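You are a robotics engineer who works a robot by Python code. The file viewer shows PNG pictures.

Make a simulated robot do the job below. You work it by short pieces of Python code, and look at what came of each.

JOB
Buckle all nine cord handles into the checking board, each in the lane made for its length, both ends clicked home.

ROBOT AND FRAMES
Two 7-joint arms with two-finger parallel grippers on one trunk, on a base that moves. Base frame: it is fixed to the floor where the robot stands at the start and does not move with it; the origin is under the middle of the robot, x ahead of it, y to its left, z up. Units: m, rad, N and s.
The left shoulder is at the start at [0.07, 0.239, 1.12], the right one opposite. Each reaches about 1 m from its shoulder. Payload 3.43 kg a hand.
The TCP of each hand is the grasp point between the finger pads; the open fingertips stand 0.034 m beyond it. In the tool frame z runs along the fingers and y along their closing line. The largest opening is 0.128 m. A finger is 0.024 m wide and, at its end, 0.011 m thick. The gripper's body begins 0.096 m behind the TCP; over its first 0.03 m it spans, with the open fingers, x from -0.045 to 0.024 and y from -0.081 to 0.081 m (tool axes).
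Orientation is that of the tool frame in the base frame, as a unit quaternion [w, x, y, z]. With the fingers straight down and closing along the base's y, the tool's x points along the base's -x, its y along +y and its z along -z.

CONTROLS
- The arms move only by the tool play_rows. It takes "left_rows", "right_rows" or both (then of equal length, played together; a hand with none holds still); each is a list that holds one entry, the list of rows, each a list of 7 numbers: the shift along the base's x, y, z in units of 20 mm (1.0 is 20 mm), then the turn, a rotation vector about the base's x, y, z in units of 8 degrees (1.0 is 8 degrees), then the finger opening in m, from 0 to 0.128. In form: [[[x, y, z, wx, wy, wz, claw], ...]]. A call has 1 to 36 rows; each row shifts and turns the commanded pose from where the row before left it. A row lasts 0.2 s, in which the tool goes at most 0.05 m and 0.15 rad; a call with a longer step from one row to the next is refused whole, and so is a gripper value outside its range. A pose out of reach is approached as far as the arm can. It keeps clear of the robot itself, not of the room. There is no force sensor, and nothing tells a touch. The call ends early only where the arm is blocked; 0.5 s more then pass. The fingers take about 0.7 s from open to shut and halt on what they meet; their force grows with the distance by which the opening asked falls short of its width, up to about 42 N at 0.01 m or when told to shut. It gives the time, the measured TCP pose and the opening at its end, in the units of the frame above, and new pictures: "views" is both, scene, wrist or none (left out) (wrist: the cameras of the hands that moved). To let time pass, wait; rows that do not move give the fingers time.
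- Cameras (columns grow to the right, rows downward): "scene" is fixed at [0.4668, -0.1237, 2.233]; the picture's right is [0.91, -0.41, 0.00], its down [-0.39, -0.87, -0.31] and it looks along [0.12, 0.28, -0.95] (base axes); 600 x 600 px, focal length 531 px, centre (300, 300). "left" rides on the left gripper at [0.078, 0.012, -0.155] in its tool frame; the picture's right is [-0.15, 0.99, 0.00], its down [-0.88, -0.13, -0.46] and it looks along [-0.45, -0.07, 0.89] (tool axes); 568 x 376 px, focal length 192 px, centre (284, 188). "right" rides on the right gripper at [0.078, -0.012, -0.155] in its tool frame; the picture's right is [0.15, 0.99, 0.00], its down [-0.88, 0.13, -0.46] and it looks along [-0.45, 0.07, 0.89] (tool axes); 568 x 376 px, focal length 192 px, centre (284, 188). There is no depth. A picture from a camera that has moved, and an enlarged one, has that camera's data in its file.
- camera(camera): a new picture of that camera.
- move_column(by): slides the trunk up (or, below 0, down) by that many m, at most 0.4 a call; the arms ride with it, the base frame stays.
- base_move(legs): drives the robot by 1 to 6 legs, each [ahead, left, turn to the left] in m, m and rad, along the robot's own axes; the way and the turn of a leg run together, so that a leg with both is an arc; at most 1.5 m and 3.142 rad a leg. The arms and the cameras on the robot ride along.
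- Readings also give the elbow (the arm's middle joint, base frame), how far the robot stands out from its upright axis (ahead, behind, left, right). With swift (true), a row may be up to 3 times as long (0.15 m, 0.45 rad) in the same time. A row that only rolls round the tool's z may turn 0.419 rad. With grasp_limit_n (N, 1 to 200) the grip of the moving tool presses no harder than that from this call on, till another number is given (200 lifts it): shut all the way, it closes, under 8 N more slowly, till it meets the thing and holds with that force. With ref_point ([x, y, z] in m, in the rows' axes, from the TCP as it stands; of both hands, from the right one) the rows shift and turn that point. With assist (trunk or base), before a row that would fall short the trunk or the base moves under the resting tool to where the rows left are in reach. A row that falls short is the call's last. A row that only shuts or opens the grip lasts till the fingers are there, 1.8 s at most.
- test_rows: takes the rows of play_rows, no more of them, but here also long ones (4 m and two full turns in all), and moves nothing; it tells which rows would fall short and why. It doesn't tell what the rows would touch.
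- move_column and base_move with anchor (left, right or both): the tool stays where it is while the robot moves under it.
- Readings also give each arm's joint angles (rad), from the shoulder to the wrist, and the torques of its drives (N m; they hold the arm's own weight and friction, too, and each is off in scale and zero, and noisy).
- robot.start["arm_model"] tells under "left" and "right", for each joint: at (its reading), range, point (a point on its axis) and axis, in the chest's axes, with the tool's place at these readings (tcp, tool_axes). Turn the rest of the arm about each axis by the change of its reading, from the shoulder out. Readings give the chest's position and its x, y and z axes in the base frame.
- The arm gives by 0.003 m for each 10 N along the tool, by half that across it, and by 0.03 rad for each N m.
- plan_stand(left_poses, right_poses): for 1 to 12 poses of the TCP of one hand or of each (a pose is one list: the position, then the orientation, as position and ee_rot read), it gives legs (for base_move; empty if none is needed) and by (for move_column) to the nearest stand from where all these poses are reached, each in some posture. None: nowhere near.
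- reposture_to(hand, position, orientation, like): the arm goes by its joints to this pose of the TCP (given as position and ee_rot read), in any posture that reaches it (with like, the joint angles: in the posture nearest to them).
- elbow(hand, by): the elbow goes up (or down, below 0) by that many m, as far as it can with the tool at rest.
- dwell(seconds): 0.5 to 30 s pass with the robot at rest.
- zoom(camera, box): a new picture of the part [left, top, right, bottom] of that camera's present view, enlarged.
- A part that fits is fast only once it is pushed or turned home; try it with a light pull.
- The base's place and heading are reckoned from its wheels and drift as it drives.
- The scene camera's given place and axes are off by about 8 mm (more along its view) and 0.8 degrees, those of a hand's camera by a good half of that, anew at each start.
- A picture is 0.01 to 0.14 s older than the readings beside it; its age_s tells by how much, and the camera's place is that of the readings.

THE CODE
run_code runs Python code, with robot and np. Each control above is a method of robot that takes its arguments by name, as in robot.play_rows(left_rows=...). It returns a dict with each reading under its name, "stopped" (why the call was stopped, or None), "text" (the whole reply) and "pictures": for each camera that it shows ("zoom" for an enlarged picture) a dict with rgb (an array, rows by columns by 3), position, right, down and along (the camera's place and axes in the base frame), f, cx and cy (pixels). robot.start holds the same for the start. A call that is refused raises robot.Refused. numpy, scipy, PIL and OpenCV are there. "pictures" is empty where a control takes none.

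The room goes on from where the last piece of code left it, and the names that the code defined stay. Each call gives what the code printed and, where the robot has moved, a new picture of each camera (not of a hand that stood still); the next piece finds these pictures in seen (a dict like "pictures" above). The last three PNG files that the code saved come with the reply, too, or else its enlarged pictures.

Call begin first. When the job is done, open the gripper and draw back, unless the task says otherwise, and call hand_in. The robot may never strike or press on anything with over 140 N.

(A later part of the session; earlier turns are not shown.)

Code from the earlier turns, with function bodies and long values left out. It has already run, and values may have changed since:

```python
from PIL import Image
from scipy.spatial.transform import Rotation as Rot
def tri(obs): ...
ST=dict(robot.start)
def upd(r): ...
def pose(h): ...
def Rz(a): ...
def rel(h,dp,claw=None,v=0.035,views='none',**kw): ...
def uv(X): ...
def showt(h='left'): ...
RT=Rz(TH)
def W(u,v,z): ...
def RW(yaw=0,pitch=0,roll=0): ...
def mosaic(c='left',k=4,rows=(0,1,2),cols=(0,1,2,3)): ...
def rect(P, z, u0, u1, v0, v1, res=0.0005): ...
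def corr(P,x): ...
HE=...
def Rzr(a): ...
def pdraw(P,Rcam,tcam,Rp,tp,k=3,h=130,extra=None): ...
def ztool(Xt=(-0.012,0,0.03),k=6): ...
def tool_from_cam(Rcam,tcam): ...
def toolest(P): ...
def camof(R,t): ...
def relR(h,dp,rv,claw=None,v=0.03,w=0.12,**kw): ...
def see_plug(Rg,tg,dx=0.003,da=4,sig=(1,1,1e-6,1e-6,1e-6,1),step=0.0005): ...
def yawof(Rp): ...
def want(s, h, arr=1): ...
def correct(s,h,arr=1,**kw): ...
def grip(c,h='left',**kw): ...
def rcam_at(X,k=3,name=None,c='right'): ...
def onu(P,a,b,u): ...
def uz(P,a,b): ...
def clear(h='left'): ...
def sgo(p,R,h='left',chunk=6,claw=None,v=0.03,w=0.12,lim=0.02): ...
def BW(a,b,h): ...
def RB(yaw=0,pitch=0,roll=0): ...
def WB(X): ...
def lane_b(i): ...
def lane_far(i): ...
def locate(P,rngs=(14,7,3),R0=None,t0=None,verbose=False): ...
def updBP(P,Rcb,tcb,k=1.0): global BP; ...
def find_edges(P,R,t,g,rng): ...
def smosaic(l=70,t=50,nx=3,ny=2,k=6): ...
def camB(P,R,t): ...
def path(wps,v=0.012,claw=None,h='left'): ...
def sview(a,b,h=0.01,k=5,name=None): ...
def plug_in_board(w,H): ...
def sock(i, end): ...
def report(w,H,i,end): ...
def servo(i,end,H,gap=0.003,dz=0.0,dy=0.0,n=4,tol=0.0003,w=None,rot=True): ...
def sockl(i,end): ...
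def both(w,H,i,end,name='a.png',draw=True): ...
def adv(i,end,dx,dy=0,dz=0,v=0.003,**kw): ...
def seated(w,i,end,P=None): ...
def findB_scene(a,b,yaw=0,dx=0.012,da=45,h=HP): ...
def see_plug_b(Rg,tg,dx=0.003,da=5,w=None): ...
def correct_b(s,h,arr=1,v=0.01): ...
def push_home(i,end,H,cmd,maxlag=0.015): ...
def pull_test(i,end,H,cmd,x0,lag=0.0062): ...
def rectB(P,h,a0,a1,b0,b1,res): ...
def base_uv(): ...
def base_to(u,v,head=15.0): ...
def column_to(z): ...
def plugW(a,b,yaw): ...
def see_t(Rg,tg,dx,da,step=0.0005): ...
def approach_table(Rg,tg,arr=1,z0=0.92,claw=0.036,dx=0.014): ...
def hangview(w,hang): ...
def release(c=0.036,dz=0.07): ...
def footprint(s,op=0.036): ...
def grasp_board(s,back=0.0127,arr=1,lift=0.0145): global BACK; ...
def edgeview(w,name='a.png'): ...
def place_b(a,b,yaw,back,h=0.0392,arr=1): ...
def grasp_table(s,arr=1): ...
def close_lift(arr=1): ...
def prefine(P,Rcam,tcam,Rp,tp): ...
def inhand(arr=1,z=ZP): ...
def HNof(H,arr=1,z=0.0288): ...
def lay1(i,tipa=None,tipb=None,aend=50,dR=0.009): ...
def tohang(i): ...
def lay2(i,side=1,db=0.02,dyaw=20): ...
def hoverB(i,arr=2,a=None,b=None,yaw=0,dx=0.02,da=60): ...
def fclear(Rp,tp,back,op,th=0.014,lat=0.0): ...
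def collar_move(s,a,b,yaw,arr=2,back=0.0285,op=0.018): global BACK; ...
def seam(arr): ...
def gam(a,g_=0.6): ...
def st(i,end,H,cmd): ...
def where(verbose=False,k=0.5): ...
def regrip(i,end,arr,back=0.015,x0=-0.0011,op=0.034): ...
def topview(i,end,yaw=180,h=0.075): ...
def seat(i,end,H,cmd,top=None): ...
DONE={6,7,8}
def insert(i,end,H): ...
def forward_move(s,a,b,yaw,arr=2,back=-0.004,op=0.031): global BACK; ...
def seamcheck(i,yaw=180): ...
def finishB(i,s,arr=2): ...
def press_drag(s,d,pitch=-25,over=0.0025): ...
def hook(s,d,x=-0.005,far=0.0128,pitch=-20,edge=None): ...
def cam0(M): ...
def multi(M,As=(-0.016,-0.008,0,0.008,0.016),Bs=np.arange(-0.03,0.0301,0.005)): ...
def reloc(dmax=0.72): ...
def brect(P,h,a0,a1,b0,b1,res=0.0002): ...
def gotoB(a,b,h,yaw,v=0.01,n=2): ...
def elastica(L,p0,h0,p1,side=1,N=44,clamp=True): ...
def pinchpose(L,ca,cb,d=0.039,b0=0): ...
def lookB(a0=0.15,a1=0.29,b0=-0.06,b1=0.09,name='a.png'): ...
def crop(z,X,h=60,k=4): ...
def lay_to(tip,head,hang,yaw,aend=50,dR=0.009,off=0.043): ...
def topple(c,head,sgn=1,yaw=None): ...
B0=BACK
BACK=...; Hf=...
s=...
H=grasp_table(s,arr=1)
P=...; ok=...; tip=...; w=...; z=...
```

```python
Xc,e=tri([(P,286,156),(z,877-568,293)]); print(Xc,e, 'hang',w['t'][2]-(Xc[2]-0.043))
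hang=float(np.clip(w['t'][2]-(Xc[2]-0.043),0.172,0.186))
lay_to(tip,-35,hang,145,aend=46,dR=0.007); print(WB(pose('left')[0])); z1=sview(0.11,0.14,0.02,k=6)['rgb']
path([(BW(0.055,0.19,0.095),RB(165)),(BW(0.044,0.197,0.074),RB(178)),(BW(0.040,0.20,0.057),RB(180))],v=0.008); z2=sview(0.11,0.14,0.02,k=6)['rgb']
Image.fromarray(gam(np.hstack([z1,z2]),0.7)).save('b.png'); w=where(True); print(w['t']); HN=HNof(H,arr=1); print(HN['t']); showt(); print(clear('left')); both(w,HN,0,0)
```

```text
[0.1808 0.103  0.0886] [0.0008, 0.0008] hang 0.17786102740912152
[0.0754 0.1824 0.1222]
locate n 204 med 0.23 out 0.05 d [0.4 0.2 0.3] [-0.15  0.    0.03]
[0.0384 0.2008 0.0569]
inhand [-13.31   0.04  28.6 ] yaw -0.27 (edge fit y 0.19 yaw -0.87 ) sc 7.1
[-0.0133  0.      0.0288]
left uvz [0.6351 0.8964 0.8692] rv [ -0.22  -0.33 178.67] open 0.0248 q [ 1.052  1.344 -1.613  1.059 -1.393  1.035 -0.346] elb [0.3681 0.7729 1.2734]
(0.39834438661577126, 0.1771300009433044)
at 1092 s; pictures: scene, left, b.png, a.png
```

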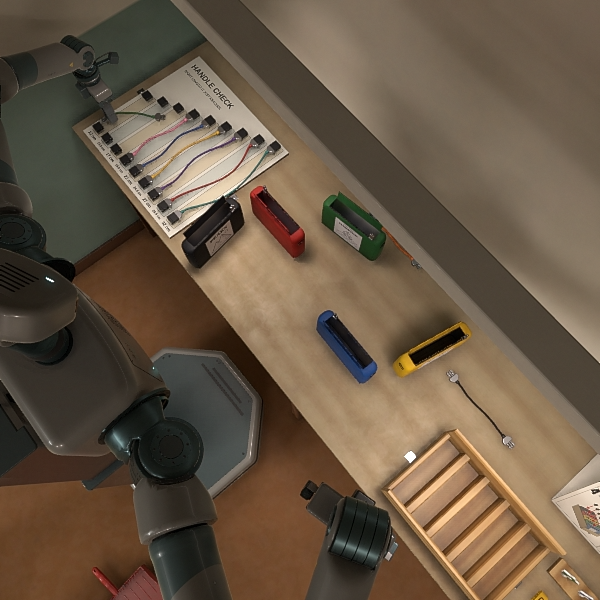

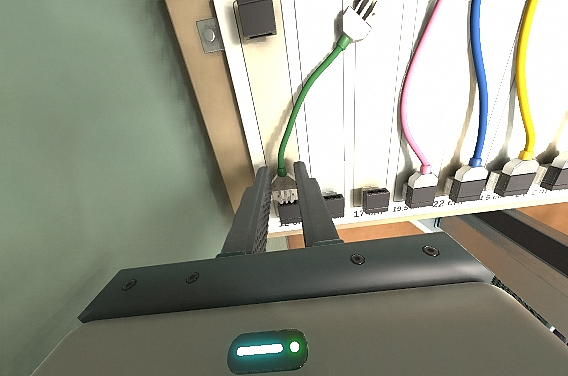

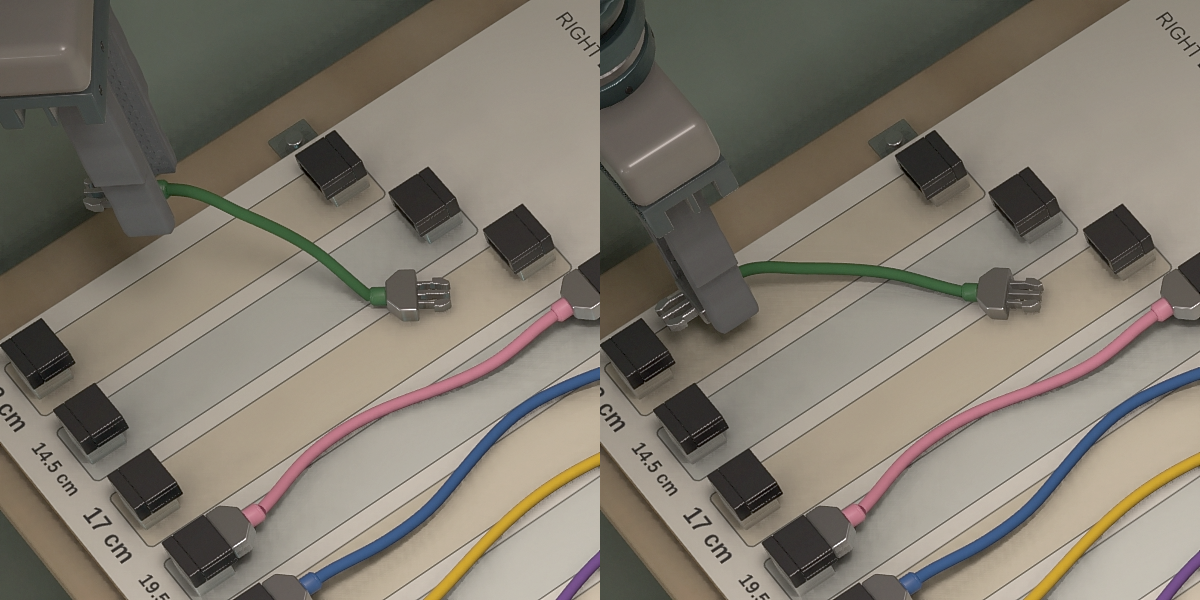

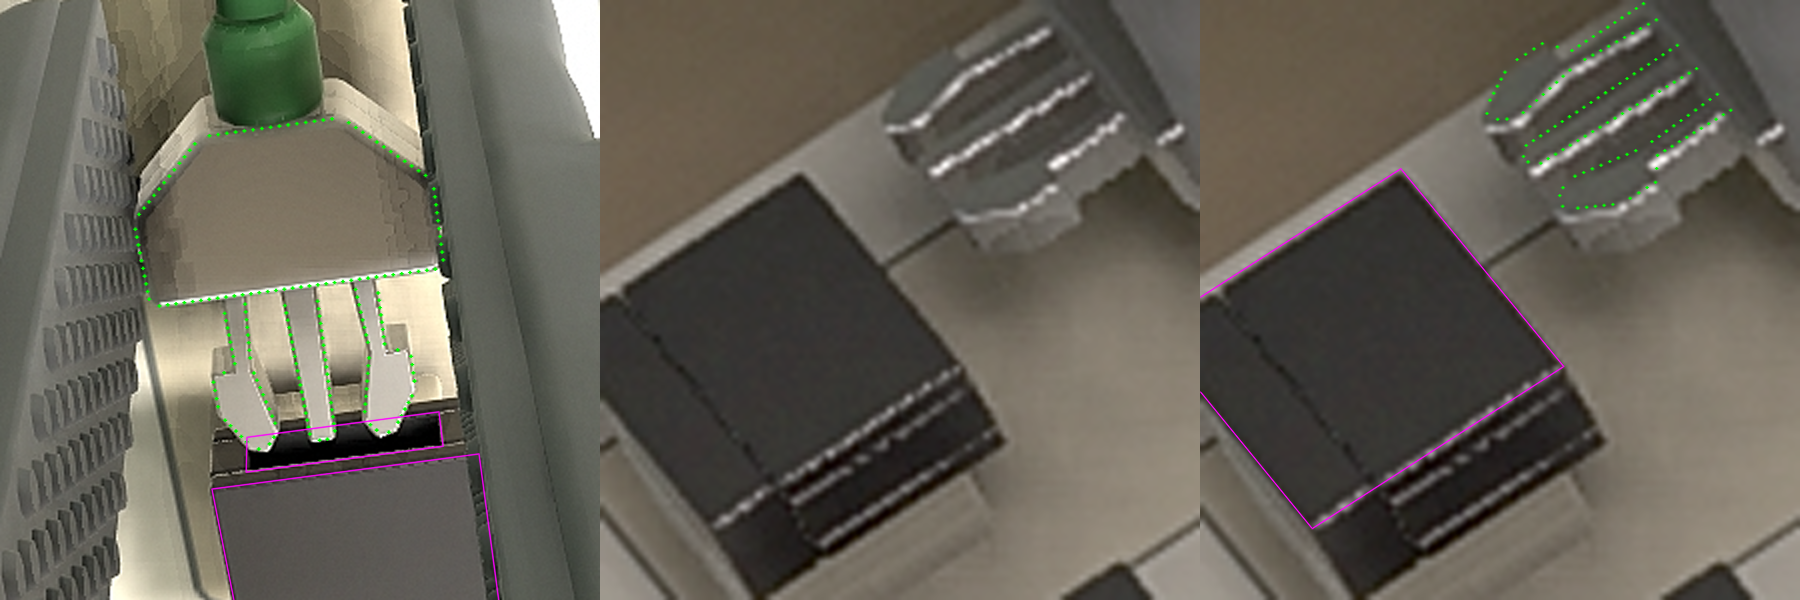

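```python
ok=insert(0,0,HN); print(ok)
if ok:
    release(0.034,0.06); sgo(BW(0.06,0.17,0.125),RB(175),v=0.015)
    s=hoverB(0,a=0.147,b=0.128,yaw=-32,dx=0.02,da=45); print(fclear(s['Rp'],s['tp'],0.013,0.034))
```

```text
face [-25.1   -0.91   9.87] tip [-8.1  -1.01  9.89] rot [-0.2  -0.06 -0.32] n 205 0.23
face [-24.22  -0.31   1.08] tip [-7.22 -0.4   1.12] rot [-0.19 -0.15 -0.32] n 198 0.24
face [-24.22  -0.31   1.08] tip [-7.22 -0.4   1.12] rot [-0.19 -0.15 -0.32] n 198 0.24
face [-19.37   0.7   -1.09] tip [-2.37  0.61 -1.07] rot [-0.21 -0.06 -0.32] n 189 0.24
face [-19.25   0.85  -0.97] tip [-2.25  0.76 -0.94] rot [-0.18 -0.1  -0.33] n 188 0.24
face [-19.33  -0.92   1.25] tip [-2.33 -1.02  1.28] rot [-0.2  -0.11 -0.33] n 187 0.23
face [-19.75  -0.38   0.69] tip [-2.75 -0.48  0.71] rot [-0.17 -0.08 -0.32] n 191 0.28
face [-19.16   0.35  -0.29] tip [-2.16  0.26 -0.27] rot [-0.19 -0.07 -0.31] n 185 0.26
face [-19.16   0.35  -0.29] tip [-2.16  0.26 -0.27] rot [-0.19 -0.07 -0.31] n 185 0.26
face [-14.93   0.63  -0.29] tip [ 2.07  0.55 -0.29] rot [-0.2   0.02 -0.26] n 188 0.27
cmd 7.5 [-0.27, 3.59] face [-1.68  0.7   0.25] tip [15.31  0.54 -0.08] rot [-0.3   1.12 -0.53] n 178 0.27
cmd 10.5 [-0.4, 4.61] face [-1.37  0.69  0.3 ] tip [15.62  0.55 -0.11] rot [-0.34  1.39 -0.47] n 181 0.27
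HOME
True
scene plug [0.1465 0.1302 0.0053] -45.0 7.2
left uvz [0.7338 0.8335 0.8964] rv [ -0.04  -0.29 133.57] open 0.0336 q [ 1.117  1.185 -1.494  1.019 -1.536  1.182 -0.977] elb [0.4265 0.7458 1.2569]
plug [0.1466 0.1311 0.0053] -44.9 sc 7.4 207 0.25 in tool [11.7  0.  79. ]
14.3
at 1108 s; pictures: scene, left, c.png, b.png
```

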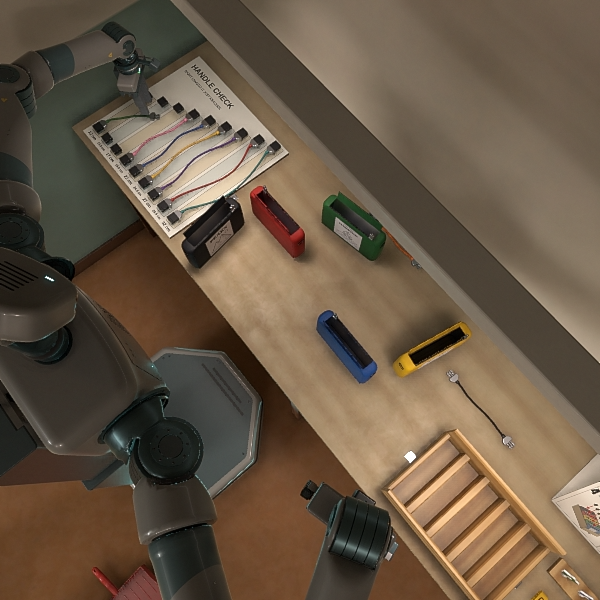

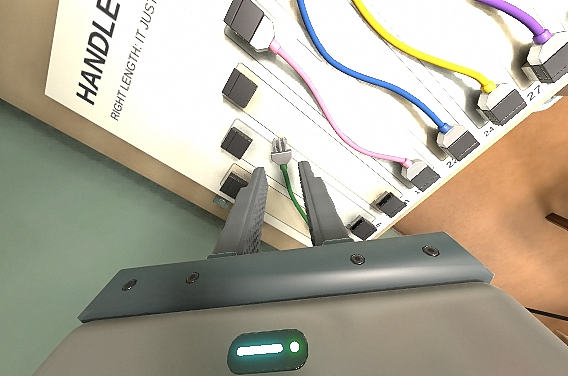

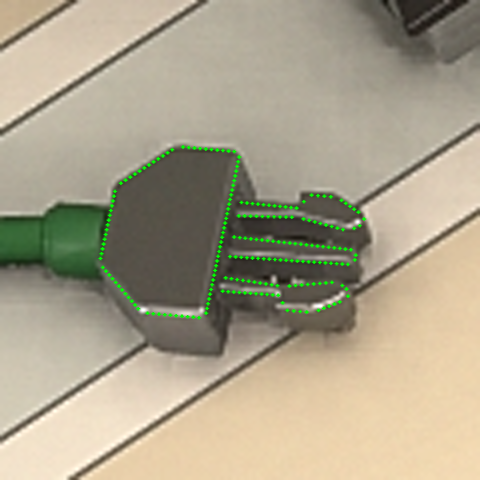

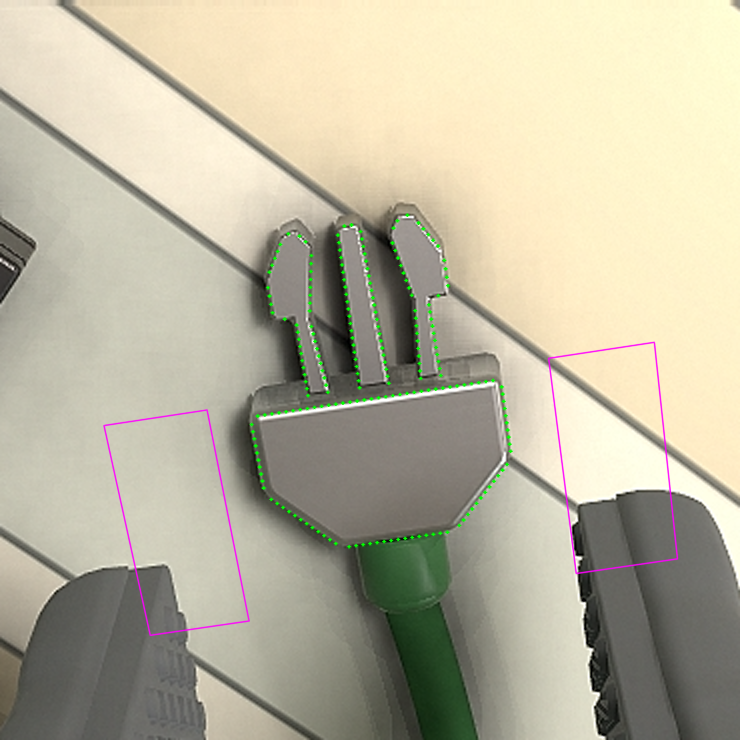

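```python
H=grasp_board(s,back=0.013,arr=2)
if H is not None:
    path([(BW(0.124,0.150,0.054),RB(150)),(BW(0.119,0.175,0.055),RB(170)),(BW(0.119,0.2,0.055),RB(180))],v=0.006)
    w=where(True); HN=HNof(H,arr=2,z=H['z']); print(HN['t']); report(w,HN,0,1); both(w,HN,0,1,name='b.png'); z=sview(0.1,0.17,0.02,k=6,name='c.png'); print(clear('left'))
```

```text
plug [0.1467 0.1311 0.0053] -44.9 sc 7.8 204 0.36 in tool [13.8  0.3 58.8]
plug [0.1467 0.1311 0.0053] -45.0 sc 8.0 198 0.4 in tool [13.5 -0.2 43.2]
plug [0.1468 0.131  0.0053] -44.8 sc 7.5 202 0.47 in tool [12.6 -0.4 31.4]
plug [0.1467 0.1311 0.0053] -44.8 sc 8.6 202 0.46 in tool [12.5 -0.6 29.2]
opening 0.0246 plug z in tool 29.07
inhand [12.74  0.01 28.6 ] yaw -0.06 (edge fit y 0.16 yaw 0.24 ) sc 6.9
inhand [12.73  0.01 28.6 ] yaw -0.05 (edge fit y 0.21 yaw -0.35 ) sc 6.9
locate n 202 med 0.26 out 0.14 d [-0.2 -0.4  0.1] [-0.08 -0.03  0.13]
inhand [12.76  0.02 28.6 ] yaw -0.34 (edge fit y 0.07 yaw -0.14 ) sc 6.5
[0.0126 0.     0.0291]
face [-25.39   2.38   8.03] tip [-8.39  2.24  8.01] rot [ 0.16  0.04 -0.45] n 202 0.26
(0.38687074007373473, 0.2226677491488281)
at 1117 s; pictures: scene, left, a.png, b.png, c.png
```

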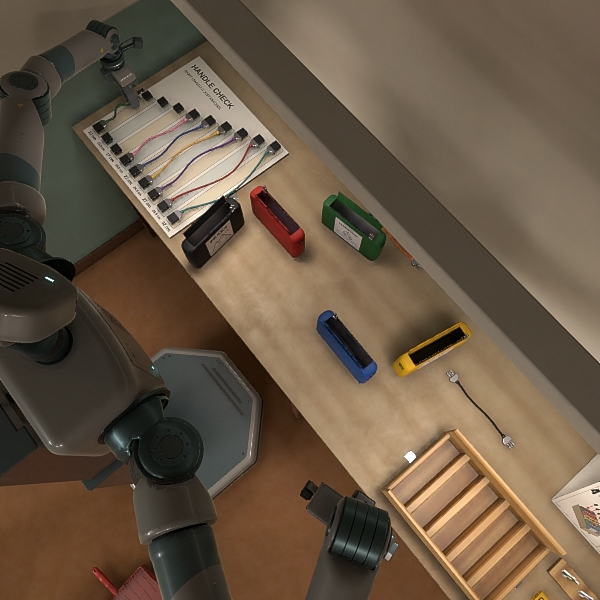

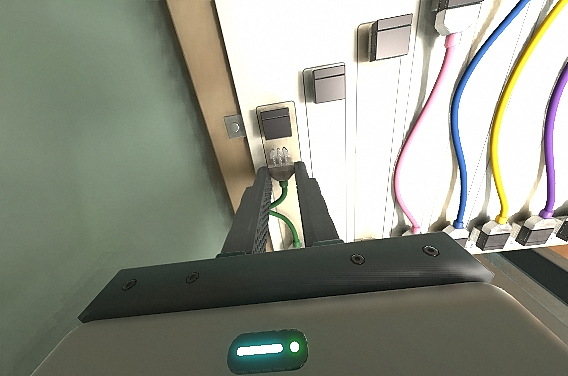

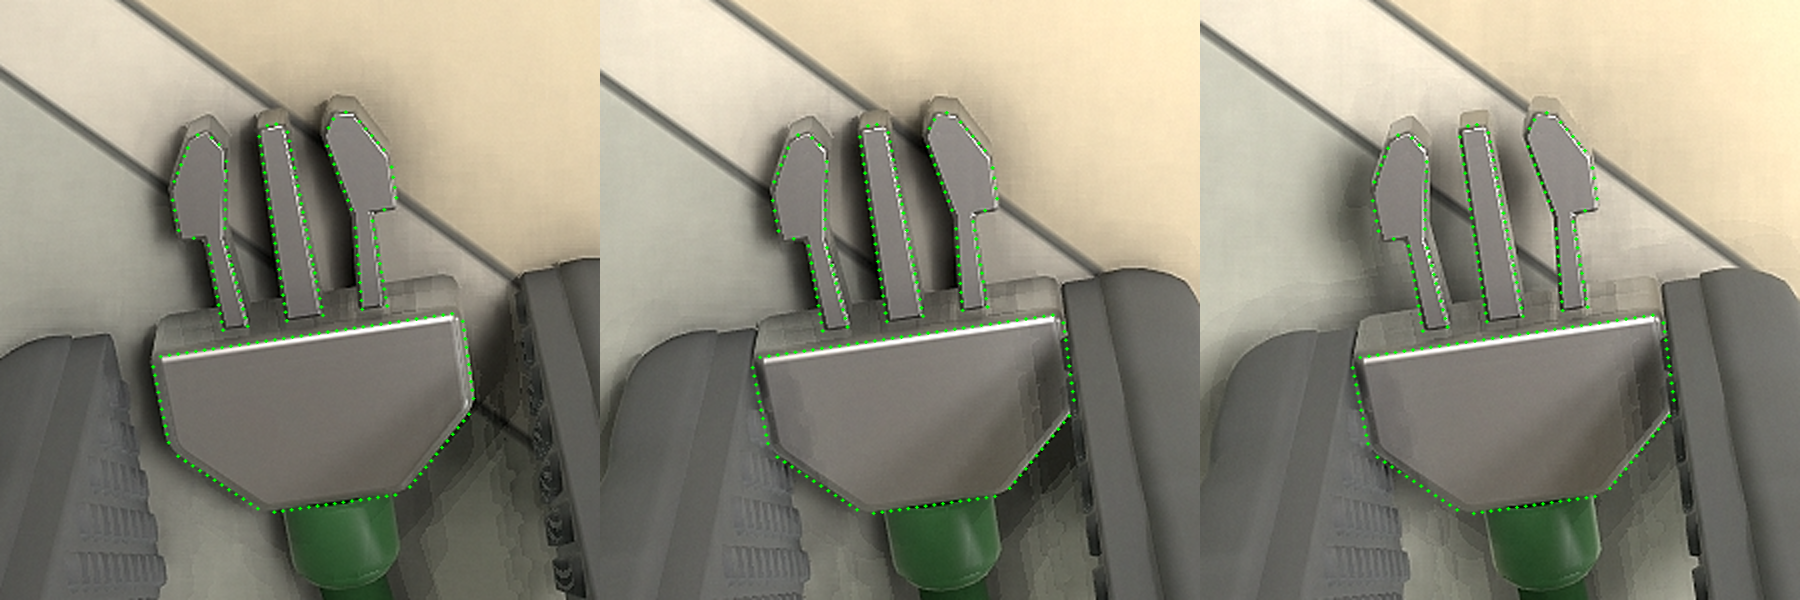

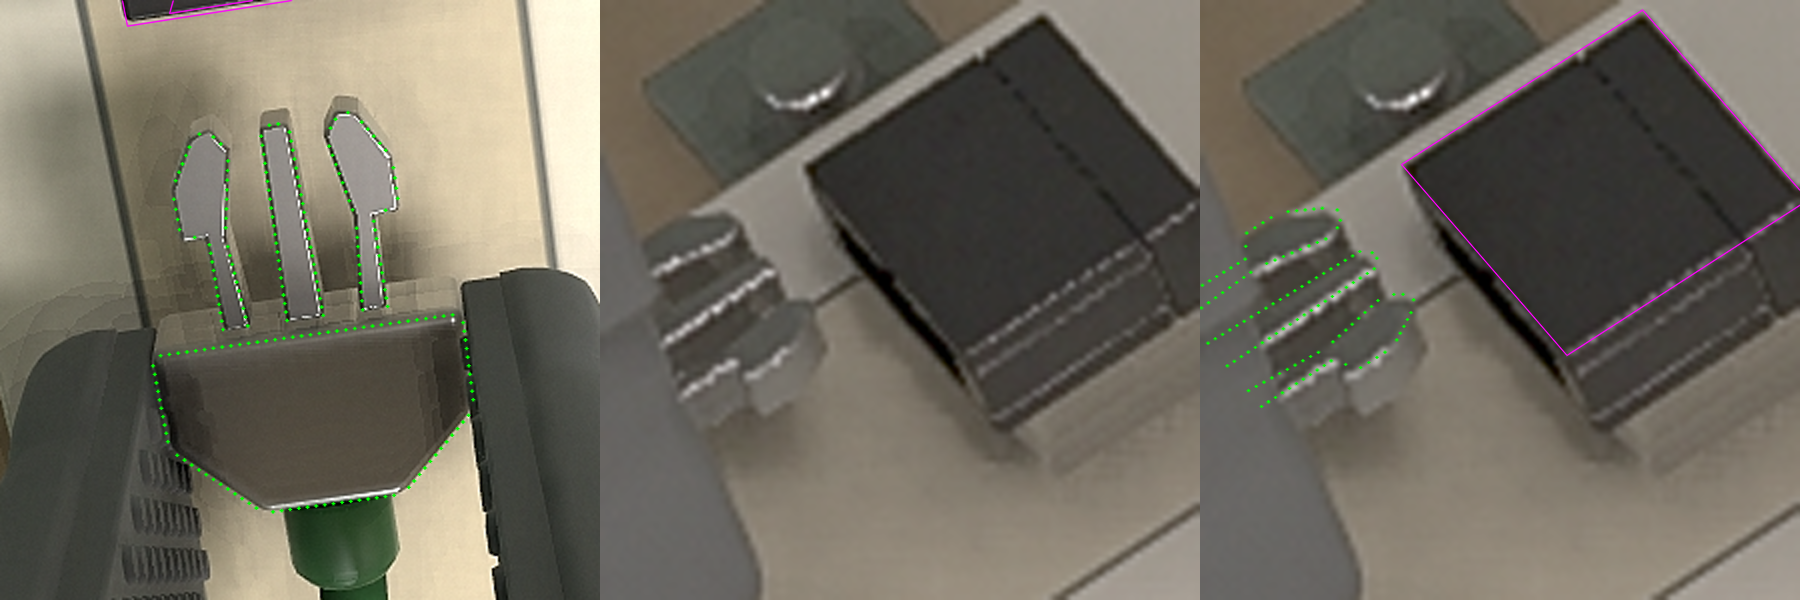

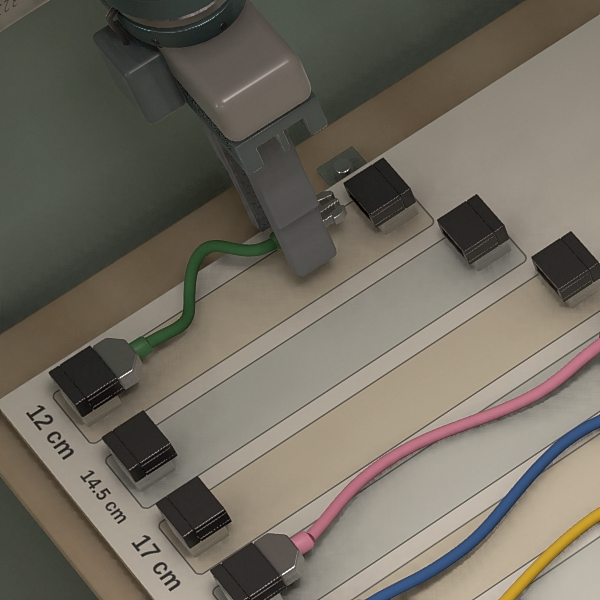

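```python
ok=insert(0,1,HN); print(ok)
if ok: release(0.034,0.05); DONE.add(0); seamcheck(0); print(clear('left'))
```

```text
face [-25.41   2.37   7.99] tip [-8.42  2.23  7.98] rot [ 0.16  0.04 -0.45] n 203 0.27
face [-23.78  -0.26   0.75] tip [-6.78 -0.24  0.7 ] rot [0.06 0.16 0.09] n 192 0.3
face [-23.78  -0.26   0.75] tip [-6.78 -0.24  0.7 ] rot [0.06 0.16 0.09] n 192 0.3
face [-20.01   0.13  -0.04] tip [-3.01  0.15 -0.09] rot [0.04 0.17 0.06] n 189 0.31
face [-20.01   0.13  -0.04] tip [-3.01  0.15 -0.09] rot [0.04 0.17 0.06] n 189 0.31
face [-13.64   0.3    0.12] tip [3.36 0.3  0.09] rot [0.11 0.12 0.01] n 179 0.29
poor locate 188 0.39438258063089704
cmd 6.0 [1.92, -4.08] face [-4.27  0.78  1.02] tip [12.73  0.82  0.63] rot [0.17 1.32 0.15] n 188 0.39
poor locate 191 0.36833650707251464
cmd 9.0 [1.98, -3.71] face [-0.19  0.71  0.73] tip [16.81  0.71  0.36] rot [0.19 1.24 0.01] n 191 0.37
poor locate 187 0.3903423364429949
cmd 11.5 [2.79, -4.53] face [-0.12  0.72  0.75] tip [16.87  0.74  0.28] rot [0.14 1.57 0.05] n 187 0.39
HOME
True
0 1 camera offset [  1.5  -1.8 210.2]
0 0 camera offset [ -1.2  -0.2 208.5]
(0.4245879903015555, 0.15714581868483007)
at 1129 s; pictures: scene, left, c.png
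```

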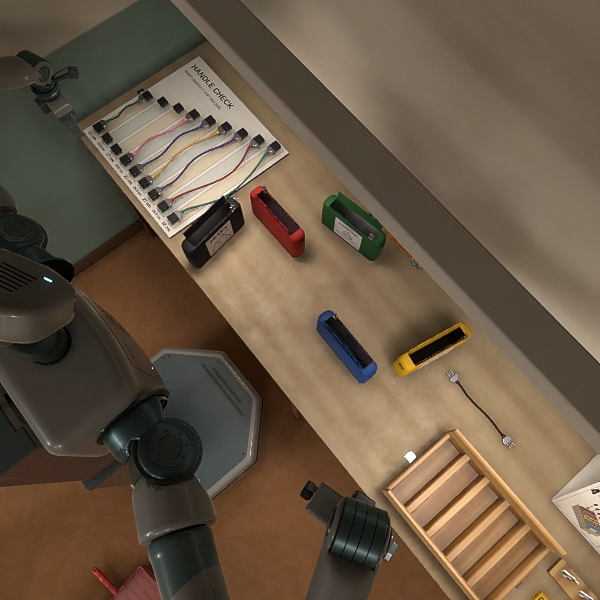

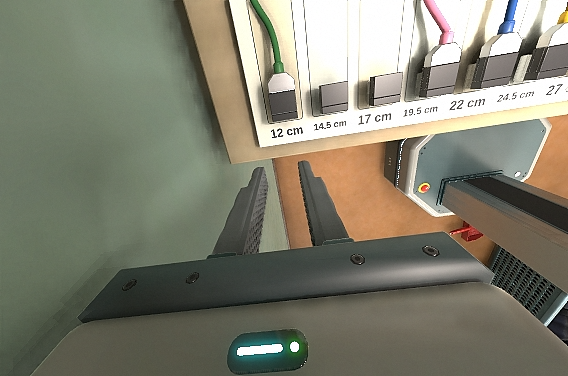

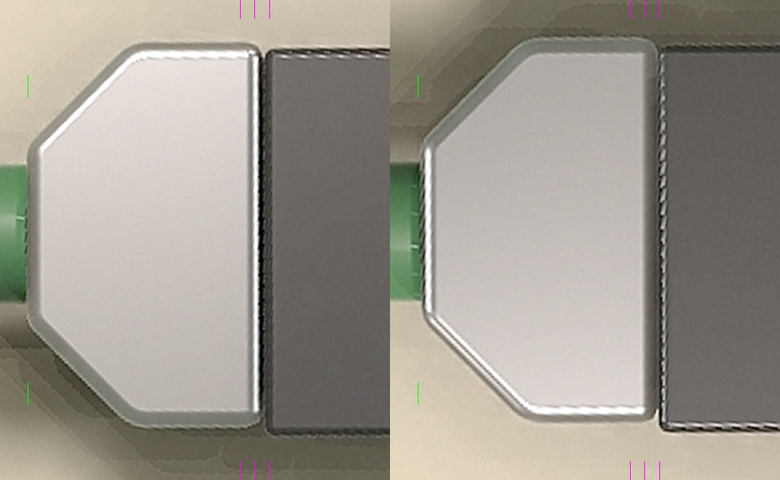

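```python
ok=sgo(BW(0.0,0.12,0.2),RB(180),v=0.025) and sgo(W(0.78,0.50,1.12),RW(120),v=0.025,claw=0.034); showt(); print(clear('left'))
base_to(0.19,-0.29); showt()
ok=sgo(W(0.86,-0.06,1.12),RW(60),v=0.025) and sgo(W(0.92,-0.09,1.10),RW(0,-20),v=0.02); showt(); column_to(1.29); showt(); print(clear('left'))
M=mosaic(); C=corr(M,HE); im,_,_=rect(C,0.8053,0.88,1.12,-0.20,0.14,0.0004); Image.fromarray(im).save('a.png')
```

```text
left uvz [0.7828 0.4991 1.1193] rv [  0.16   0.12 119.97] open 0.0338 q [ 1.414  0.991 -1.288  1.749 -1.63   1.733 -0.298] elb [0.5136 0.7036 1.3043]
(0.20895139828310966, 0.2463578537196947)
base (array([ 0.1886, -0.3068]), 0.251) None
left uvz [0.7941 0.0657 1.1196] rv [  0.16   0.12 119.82] open 0.0338 q [ 1.412  0.993 -1.288  1.751 -1.63   1.731 -0.3  ] elb [0.5237 0.2705 1.3037]
left uvz [ 0.9194 -0.0895  1.1001] rv [ -0.27 -19.71  -0.19] open 0.0338 q [ 1.456  0.675 -1.424  1.644 -1.941  1.449 -2.169] elb [0.6165 0.1687 1.3007]
left uvz [ 0.9195 -0.09    1.055 ] rv [ -0.27 -19.71  -0.07] open 0.0338 q [ 1.463  0.677 -1.436  1.646 -1.936  1.44  -2.164] elb [0.6182 0.1686 1.2587]
(0.29051371765263595, 0.781358892155505)
at 1148 s; pictures: scene, right, left, a.png
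```

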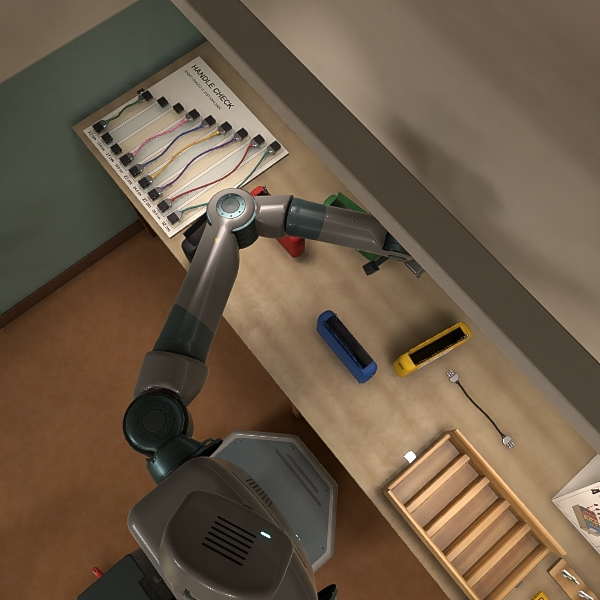

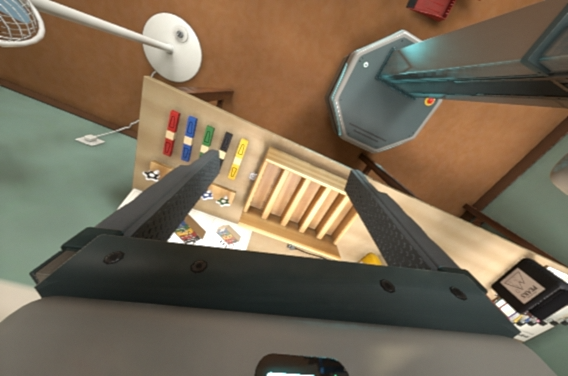

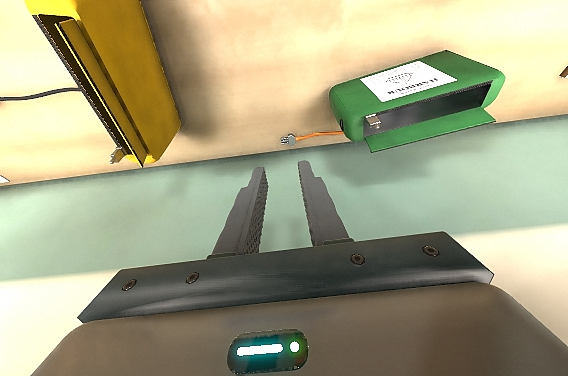

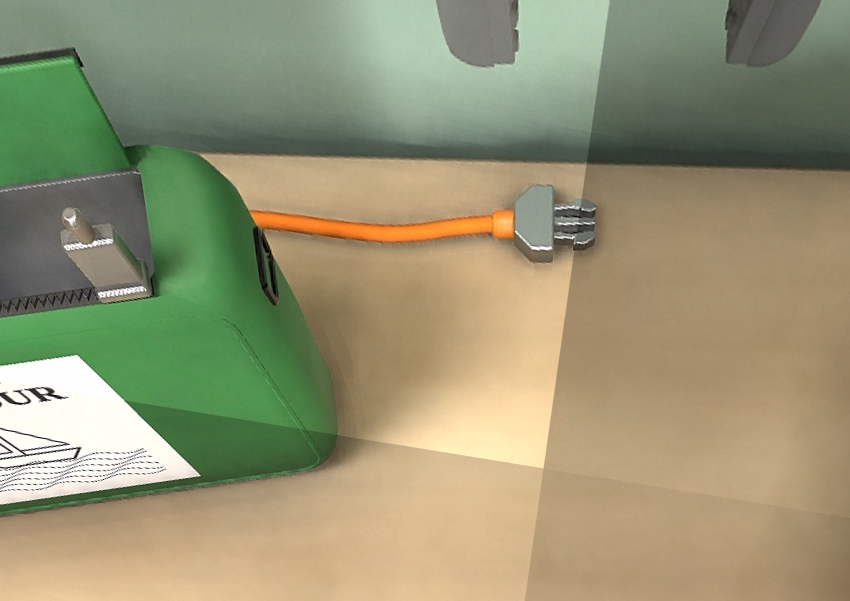

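```python
sgo(W(0.985,-0.085,0.93),RW(0,-20),claw=0.034,v=0.015)
s=see_t(RT@Rz(-90),W(1.0304,-0.081,0.8053),0.006,6,0.0008); Image.fromarray(pdraw(s['P'],s['Rcam'],s['tcam'],s['Rp'],s['tp'],2,150)).save('b.png')
M=mosaic(); C=corr(M,HE); im,_,_=rect(C,0.80,0.90,1.12,-0.16,0.08,0.0004); im2,_,_=rect(C,0.93,0.90,1.12,-0.16,0.08,0.0004); Image.fromarray(np.hstack([im,im2])).save('a.png'); print(uv(C['position']))
Rw=RT@Rot.from_euler('x',15,degrees=True).as_matrix()@RT.T@RW(0,-20)
c=s['tp']+s['Rp']@[-0.0205,0,0]+W(0.0097,0,0); c[2]=0.8016; tw=c-Rw@[0.0115,-0.0105,0.034]
for nm,p in(('tip far L',(-0.012,0.011,0.034)),('tip far R',(-0.012,-0.011,0.034)),('tip near L',(0.012,0.011,0.034)),('body near L',(0.024,0.065,-0.096)),('body far L',(-0.045,0.065,-0.096)),('body far R',(-0.045,-0.065,-0.096)),('body near R',(0.024,-0.065,-0.096)),('cam',(0.078,0.012,-0.155))): print(nm,uv(tw+Rw@np.array(p)))
```

```text
plug [ 1.031  -0.081   0.8053] -90.2 sc 7.8 in tool [ -0.4   3.3 131.6] z 0.929
[ 0.8609 -0.0735  1.0459]
tip far L [ 1.0628 -0.0418  0.8149]
tip far R [ 1.0628 -0.0631  0.8092]
tip near L [ 1.0403 -0.0397  0.807 ]
body near L [ 0.9845 -0.0181  0.935 ]
body far L [ 1.0494 -0.0242  0.9578]
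body far R [ 1.0494 -0.1498  0.9242]
body near R [ 0.9845 -0.1437  0.9014]
cam [ 0.9136 -0.0789  0.957 ]
at 1151 s; pictures: scene, left, b.png, a.png
```

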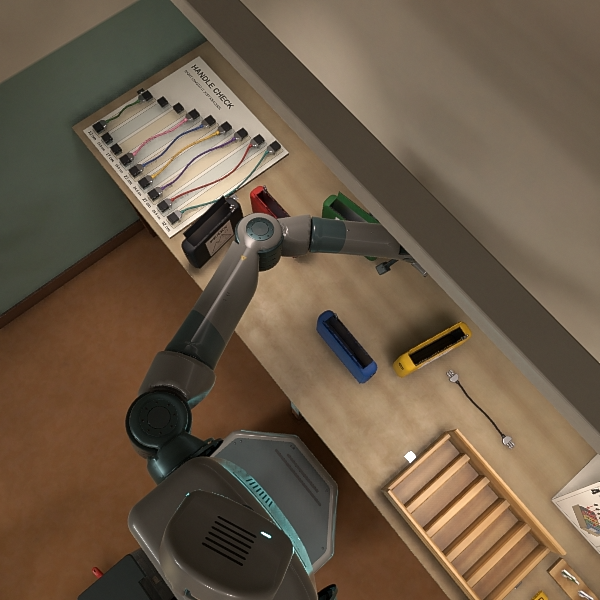

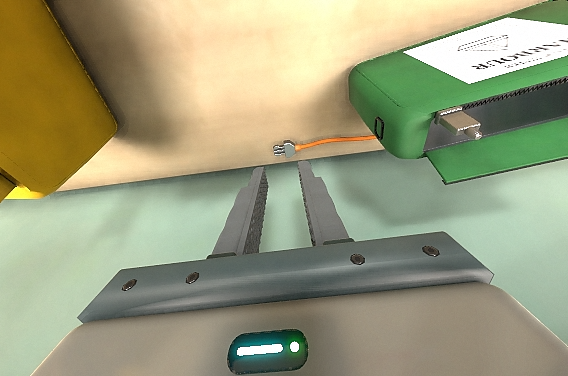

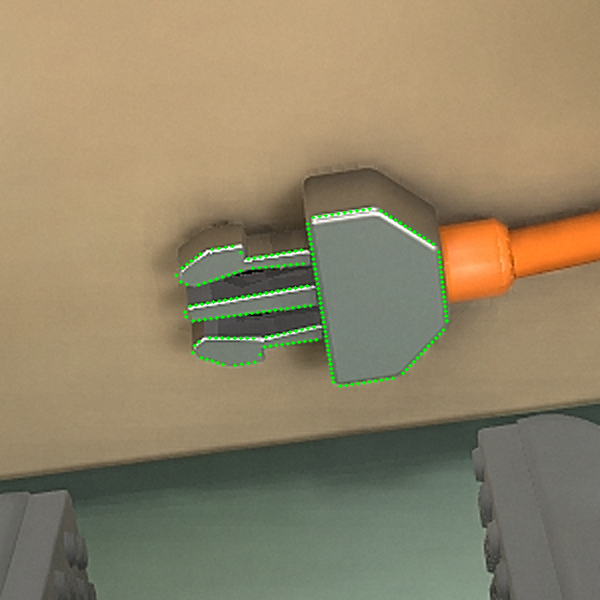

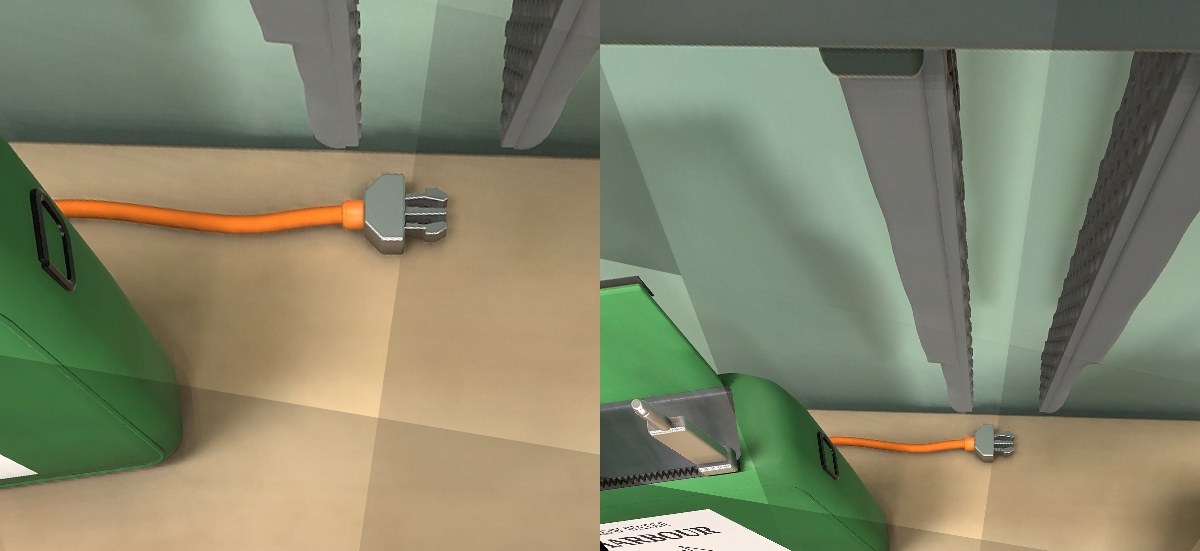

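```python
grip(0.0)
ok=sgo(tw-0.06*Rw[:,2],Rw,claw=0.0,v=0.012) and sgo(tw-0.018*Rw[:,2],Rw,claw=0.0,v=0.008); showt()
P=ztool((0,0,0.03),4); R,t=toolest(P); a=P['rgb']; tq=ST['left_joint torques'][0]; print(uv(t-(tw-0.018*Rw[:,2]))*1000)
rel('left',tw-t,v=0.003); print('torque change',round(ST['left_joint torques'][0]-tq,2),uv(pose('left')[0]-tw)*1000); b=ztool((0,0,0.03),4)['rgb']
rel('left',W(-0.02,-0.012,0),v=0.004); c_=ztool((0,0,0.03),4)['rgb']; print(uv(pose('left')[0]-tw)*1000)
Image.fromarray(np.hstack([a,b,c_])).save('a.png')
```

```text
left uvz [ 1.0323 -0.0643  0.8546] rv [ 15.33 -19.85  -2.37] open 0.0 q [ 1.276  0.319 -1.614  0.876 -2.154  1.169 -2.435] elb [0.6639 0.0317 1.1677]
[-1.0425 -0.206  -0.1359]
torque change 0.32 [-0.0528 -0.0919  0.1223]
[-19.7195 -11.2832   1.4223]
at 1158 s; pictures: scene, left, a.png
```

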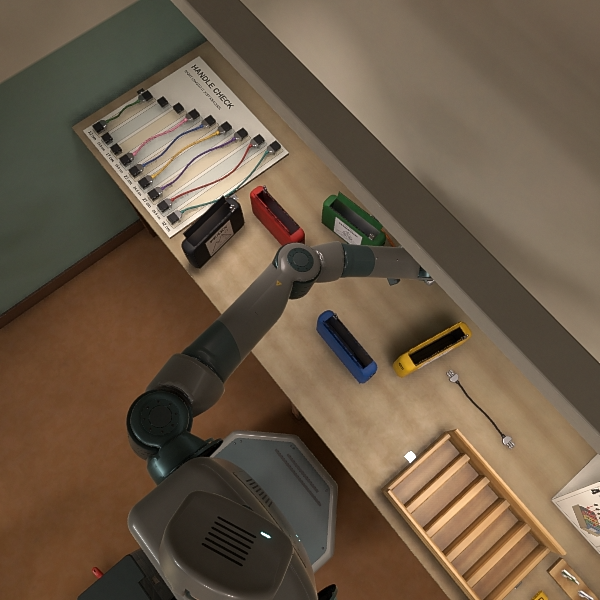

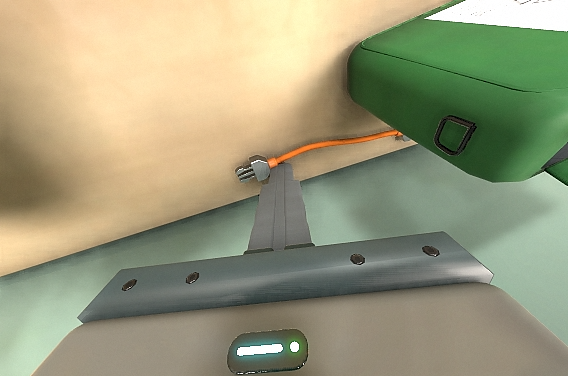

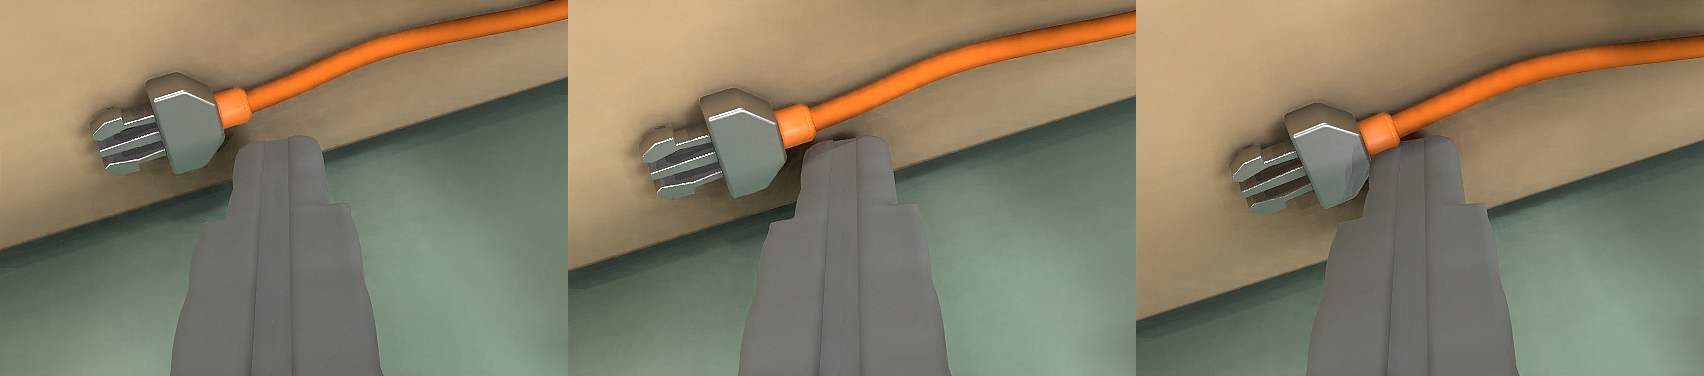

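```python
rel('left',W(-0.028,-0.024,-0.001),v=0.005); a=ztool((0,0,0.03),4)['rgb']; print(uv(pose('left')[0]-tw)*1000)
rel('left',W(-0.032,-0.024,0),v=0.005); b=ztool((0,0,0.03),4)['rgb']; print(uv(pose('left')[0]-tw)*1000)
rel('left',W(0.008,0.006,0.002),v=0.005); rel('left',[0,0,0.10],v=0.012)
sgo(W(0.93,-0.12,1.0),RW(10),claw=0.036,v=0.015); showt()
Image.fromarray(np.hstack([a,b])).save('a.png')
M=mosaic(); C=corr(M,HE); im,_,_=rect(C,0.8053,0.86,1.10,-0.32,0.08,0.0005); Image.fromarray(im).save('b.png')
```

```text
[-47.2804 -36.0953  -0.9777]
[-80.2437 -59.0458  -0.4777]
left uvz [ 0.9293 -0.1198  1.0008] rv [-0.24 -0.08  9.96] open 0.0361 q [ 1.415  0.464 -1.414  1.225 -1.733  1.599 -2.211] elb [0.657  0.087  1.2337]
at 1167 s; pictures: scene, left, a.png, b.png
```

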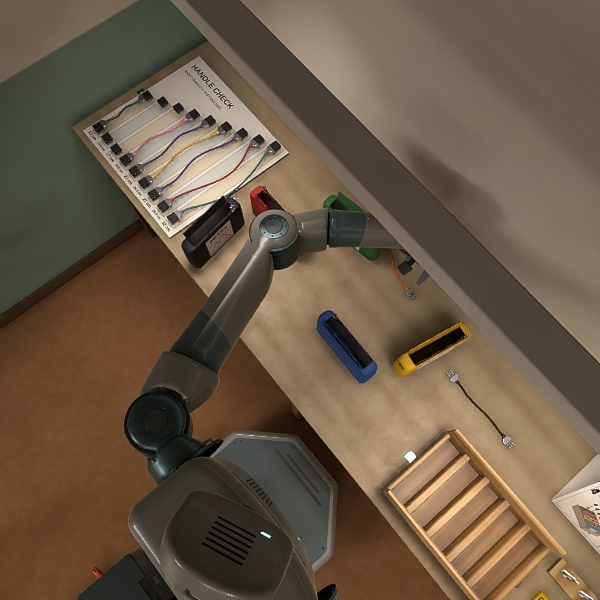

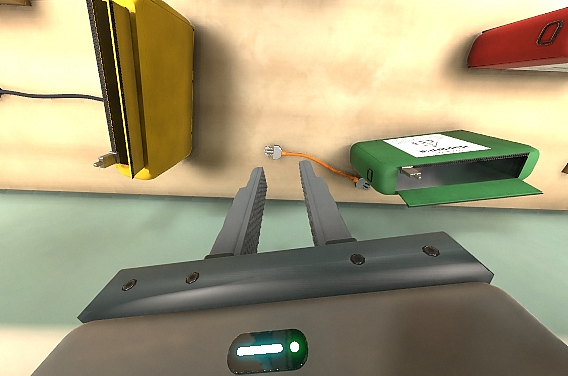

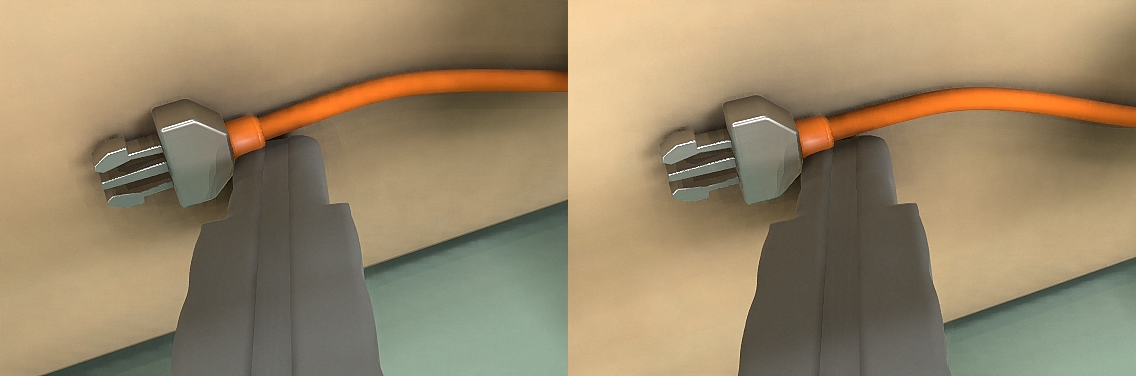

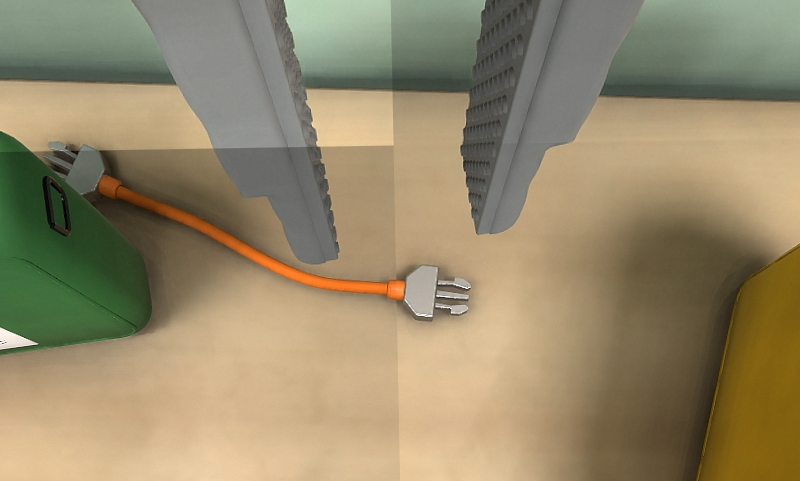

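```python
ok=sgo(W(0.87,-0.13,1.03),RW(60),v=0.02) and sgo(W(0.87,-0.13,1.03),RW(160),v=0.02) and sgo(W(0.87,-0.13,1.03),RW(266),v=0.02); showt()
if ok:
    sgo(W(0.95,-0.126,1.0),RW(266),v=0.015)
    s=approach_table(RT@Rz(-94),W(0.9535,-0.1385,0.8053),arr=1,z0=0.92,claw=0.036,dx=0.006); Image.fromarray(s['im']).save('b.png')
    H=grasp_table(s,arr=1) if s['sc']>4.5 else None
    showt()
```

```text
left uvz [ 0.8707 -0.1317  1.0294] rv [  0.16   0.24 -94.13] open 0.0361 q [ 1.34   0.529 -1.244  1.501 -1.791  1.763  2.426] elb [0.6452 0.1171 1.2108]
plug [ 0.954  -0.1359  0.8053] -97.1 sc 7.7 in tool [-10.2  -0.6 116. ] z 0.9212
plug [ 0.954  -0.1358  0.8053] -97.5 sc 7.6 in tool [-12.7   0.5  68.3] z 0.8736
plug [ 0.9534 -0.1362  0.8053] -97.7 sc 8.0 in tool [-13.2   0.1  43. ] z 0.8483
plug [ 0.9537 -0.1356  0.8053] -96.9 sc 8.0 in tool [-12.5  -0.7  31.5] z 0.8367
torque change -2.41 z 0.8352
torque change -3.52 z 0.8352
inhand [-13.1   -0.35  28.6 ] yaw 0.62 (edge fit y -0.13 yaw -0.88 ) sc 8.4
opening 0.0246
inhand [-13.28  -0.02  28.6 ] yaw 0.41 (edge fit y 0.23 yaw -1.29 ) sc 7.6
inhand [-13.21   0.03  28.6 ] yaw 0.32 (edge fit y 0.28 yaw -0.58 ) sc 7.4
left uvz [ 0.9549 -0.1234  0.8511] rv [  0.34   0.61 -96.89] open 0.0246 q [ 1.197  0.316 -1.333  0.897 -1.927  1.443  2.023] elb [0.6555 0.029  1.1435]
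at 1188 s; pictures: scene, left, b.png, a.png
```

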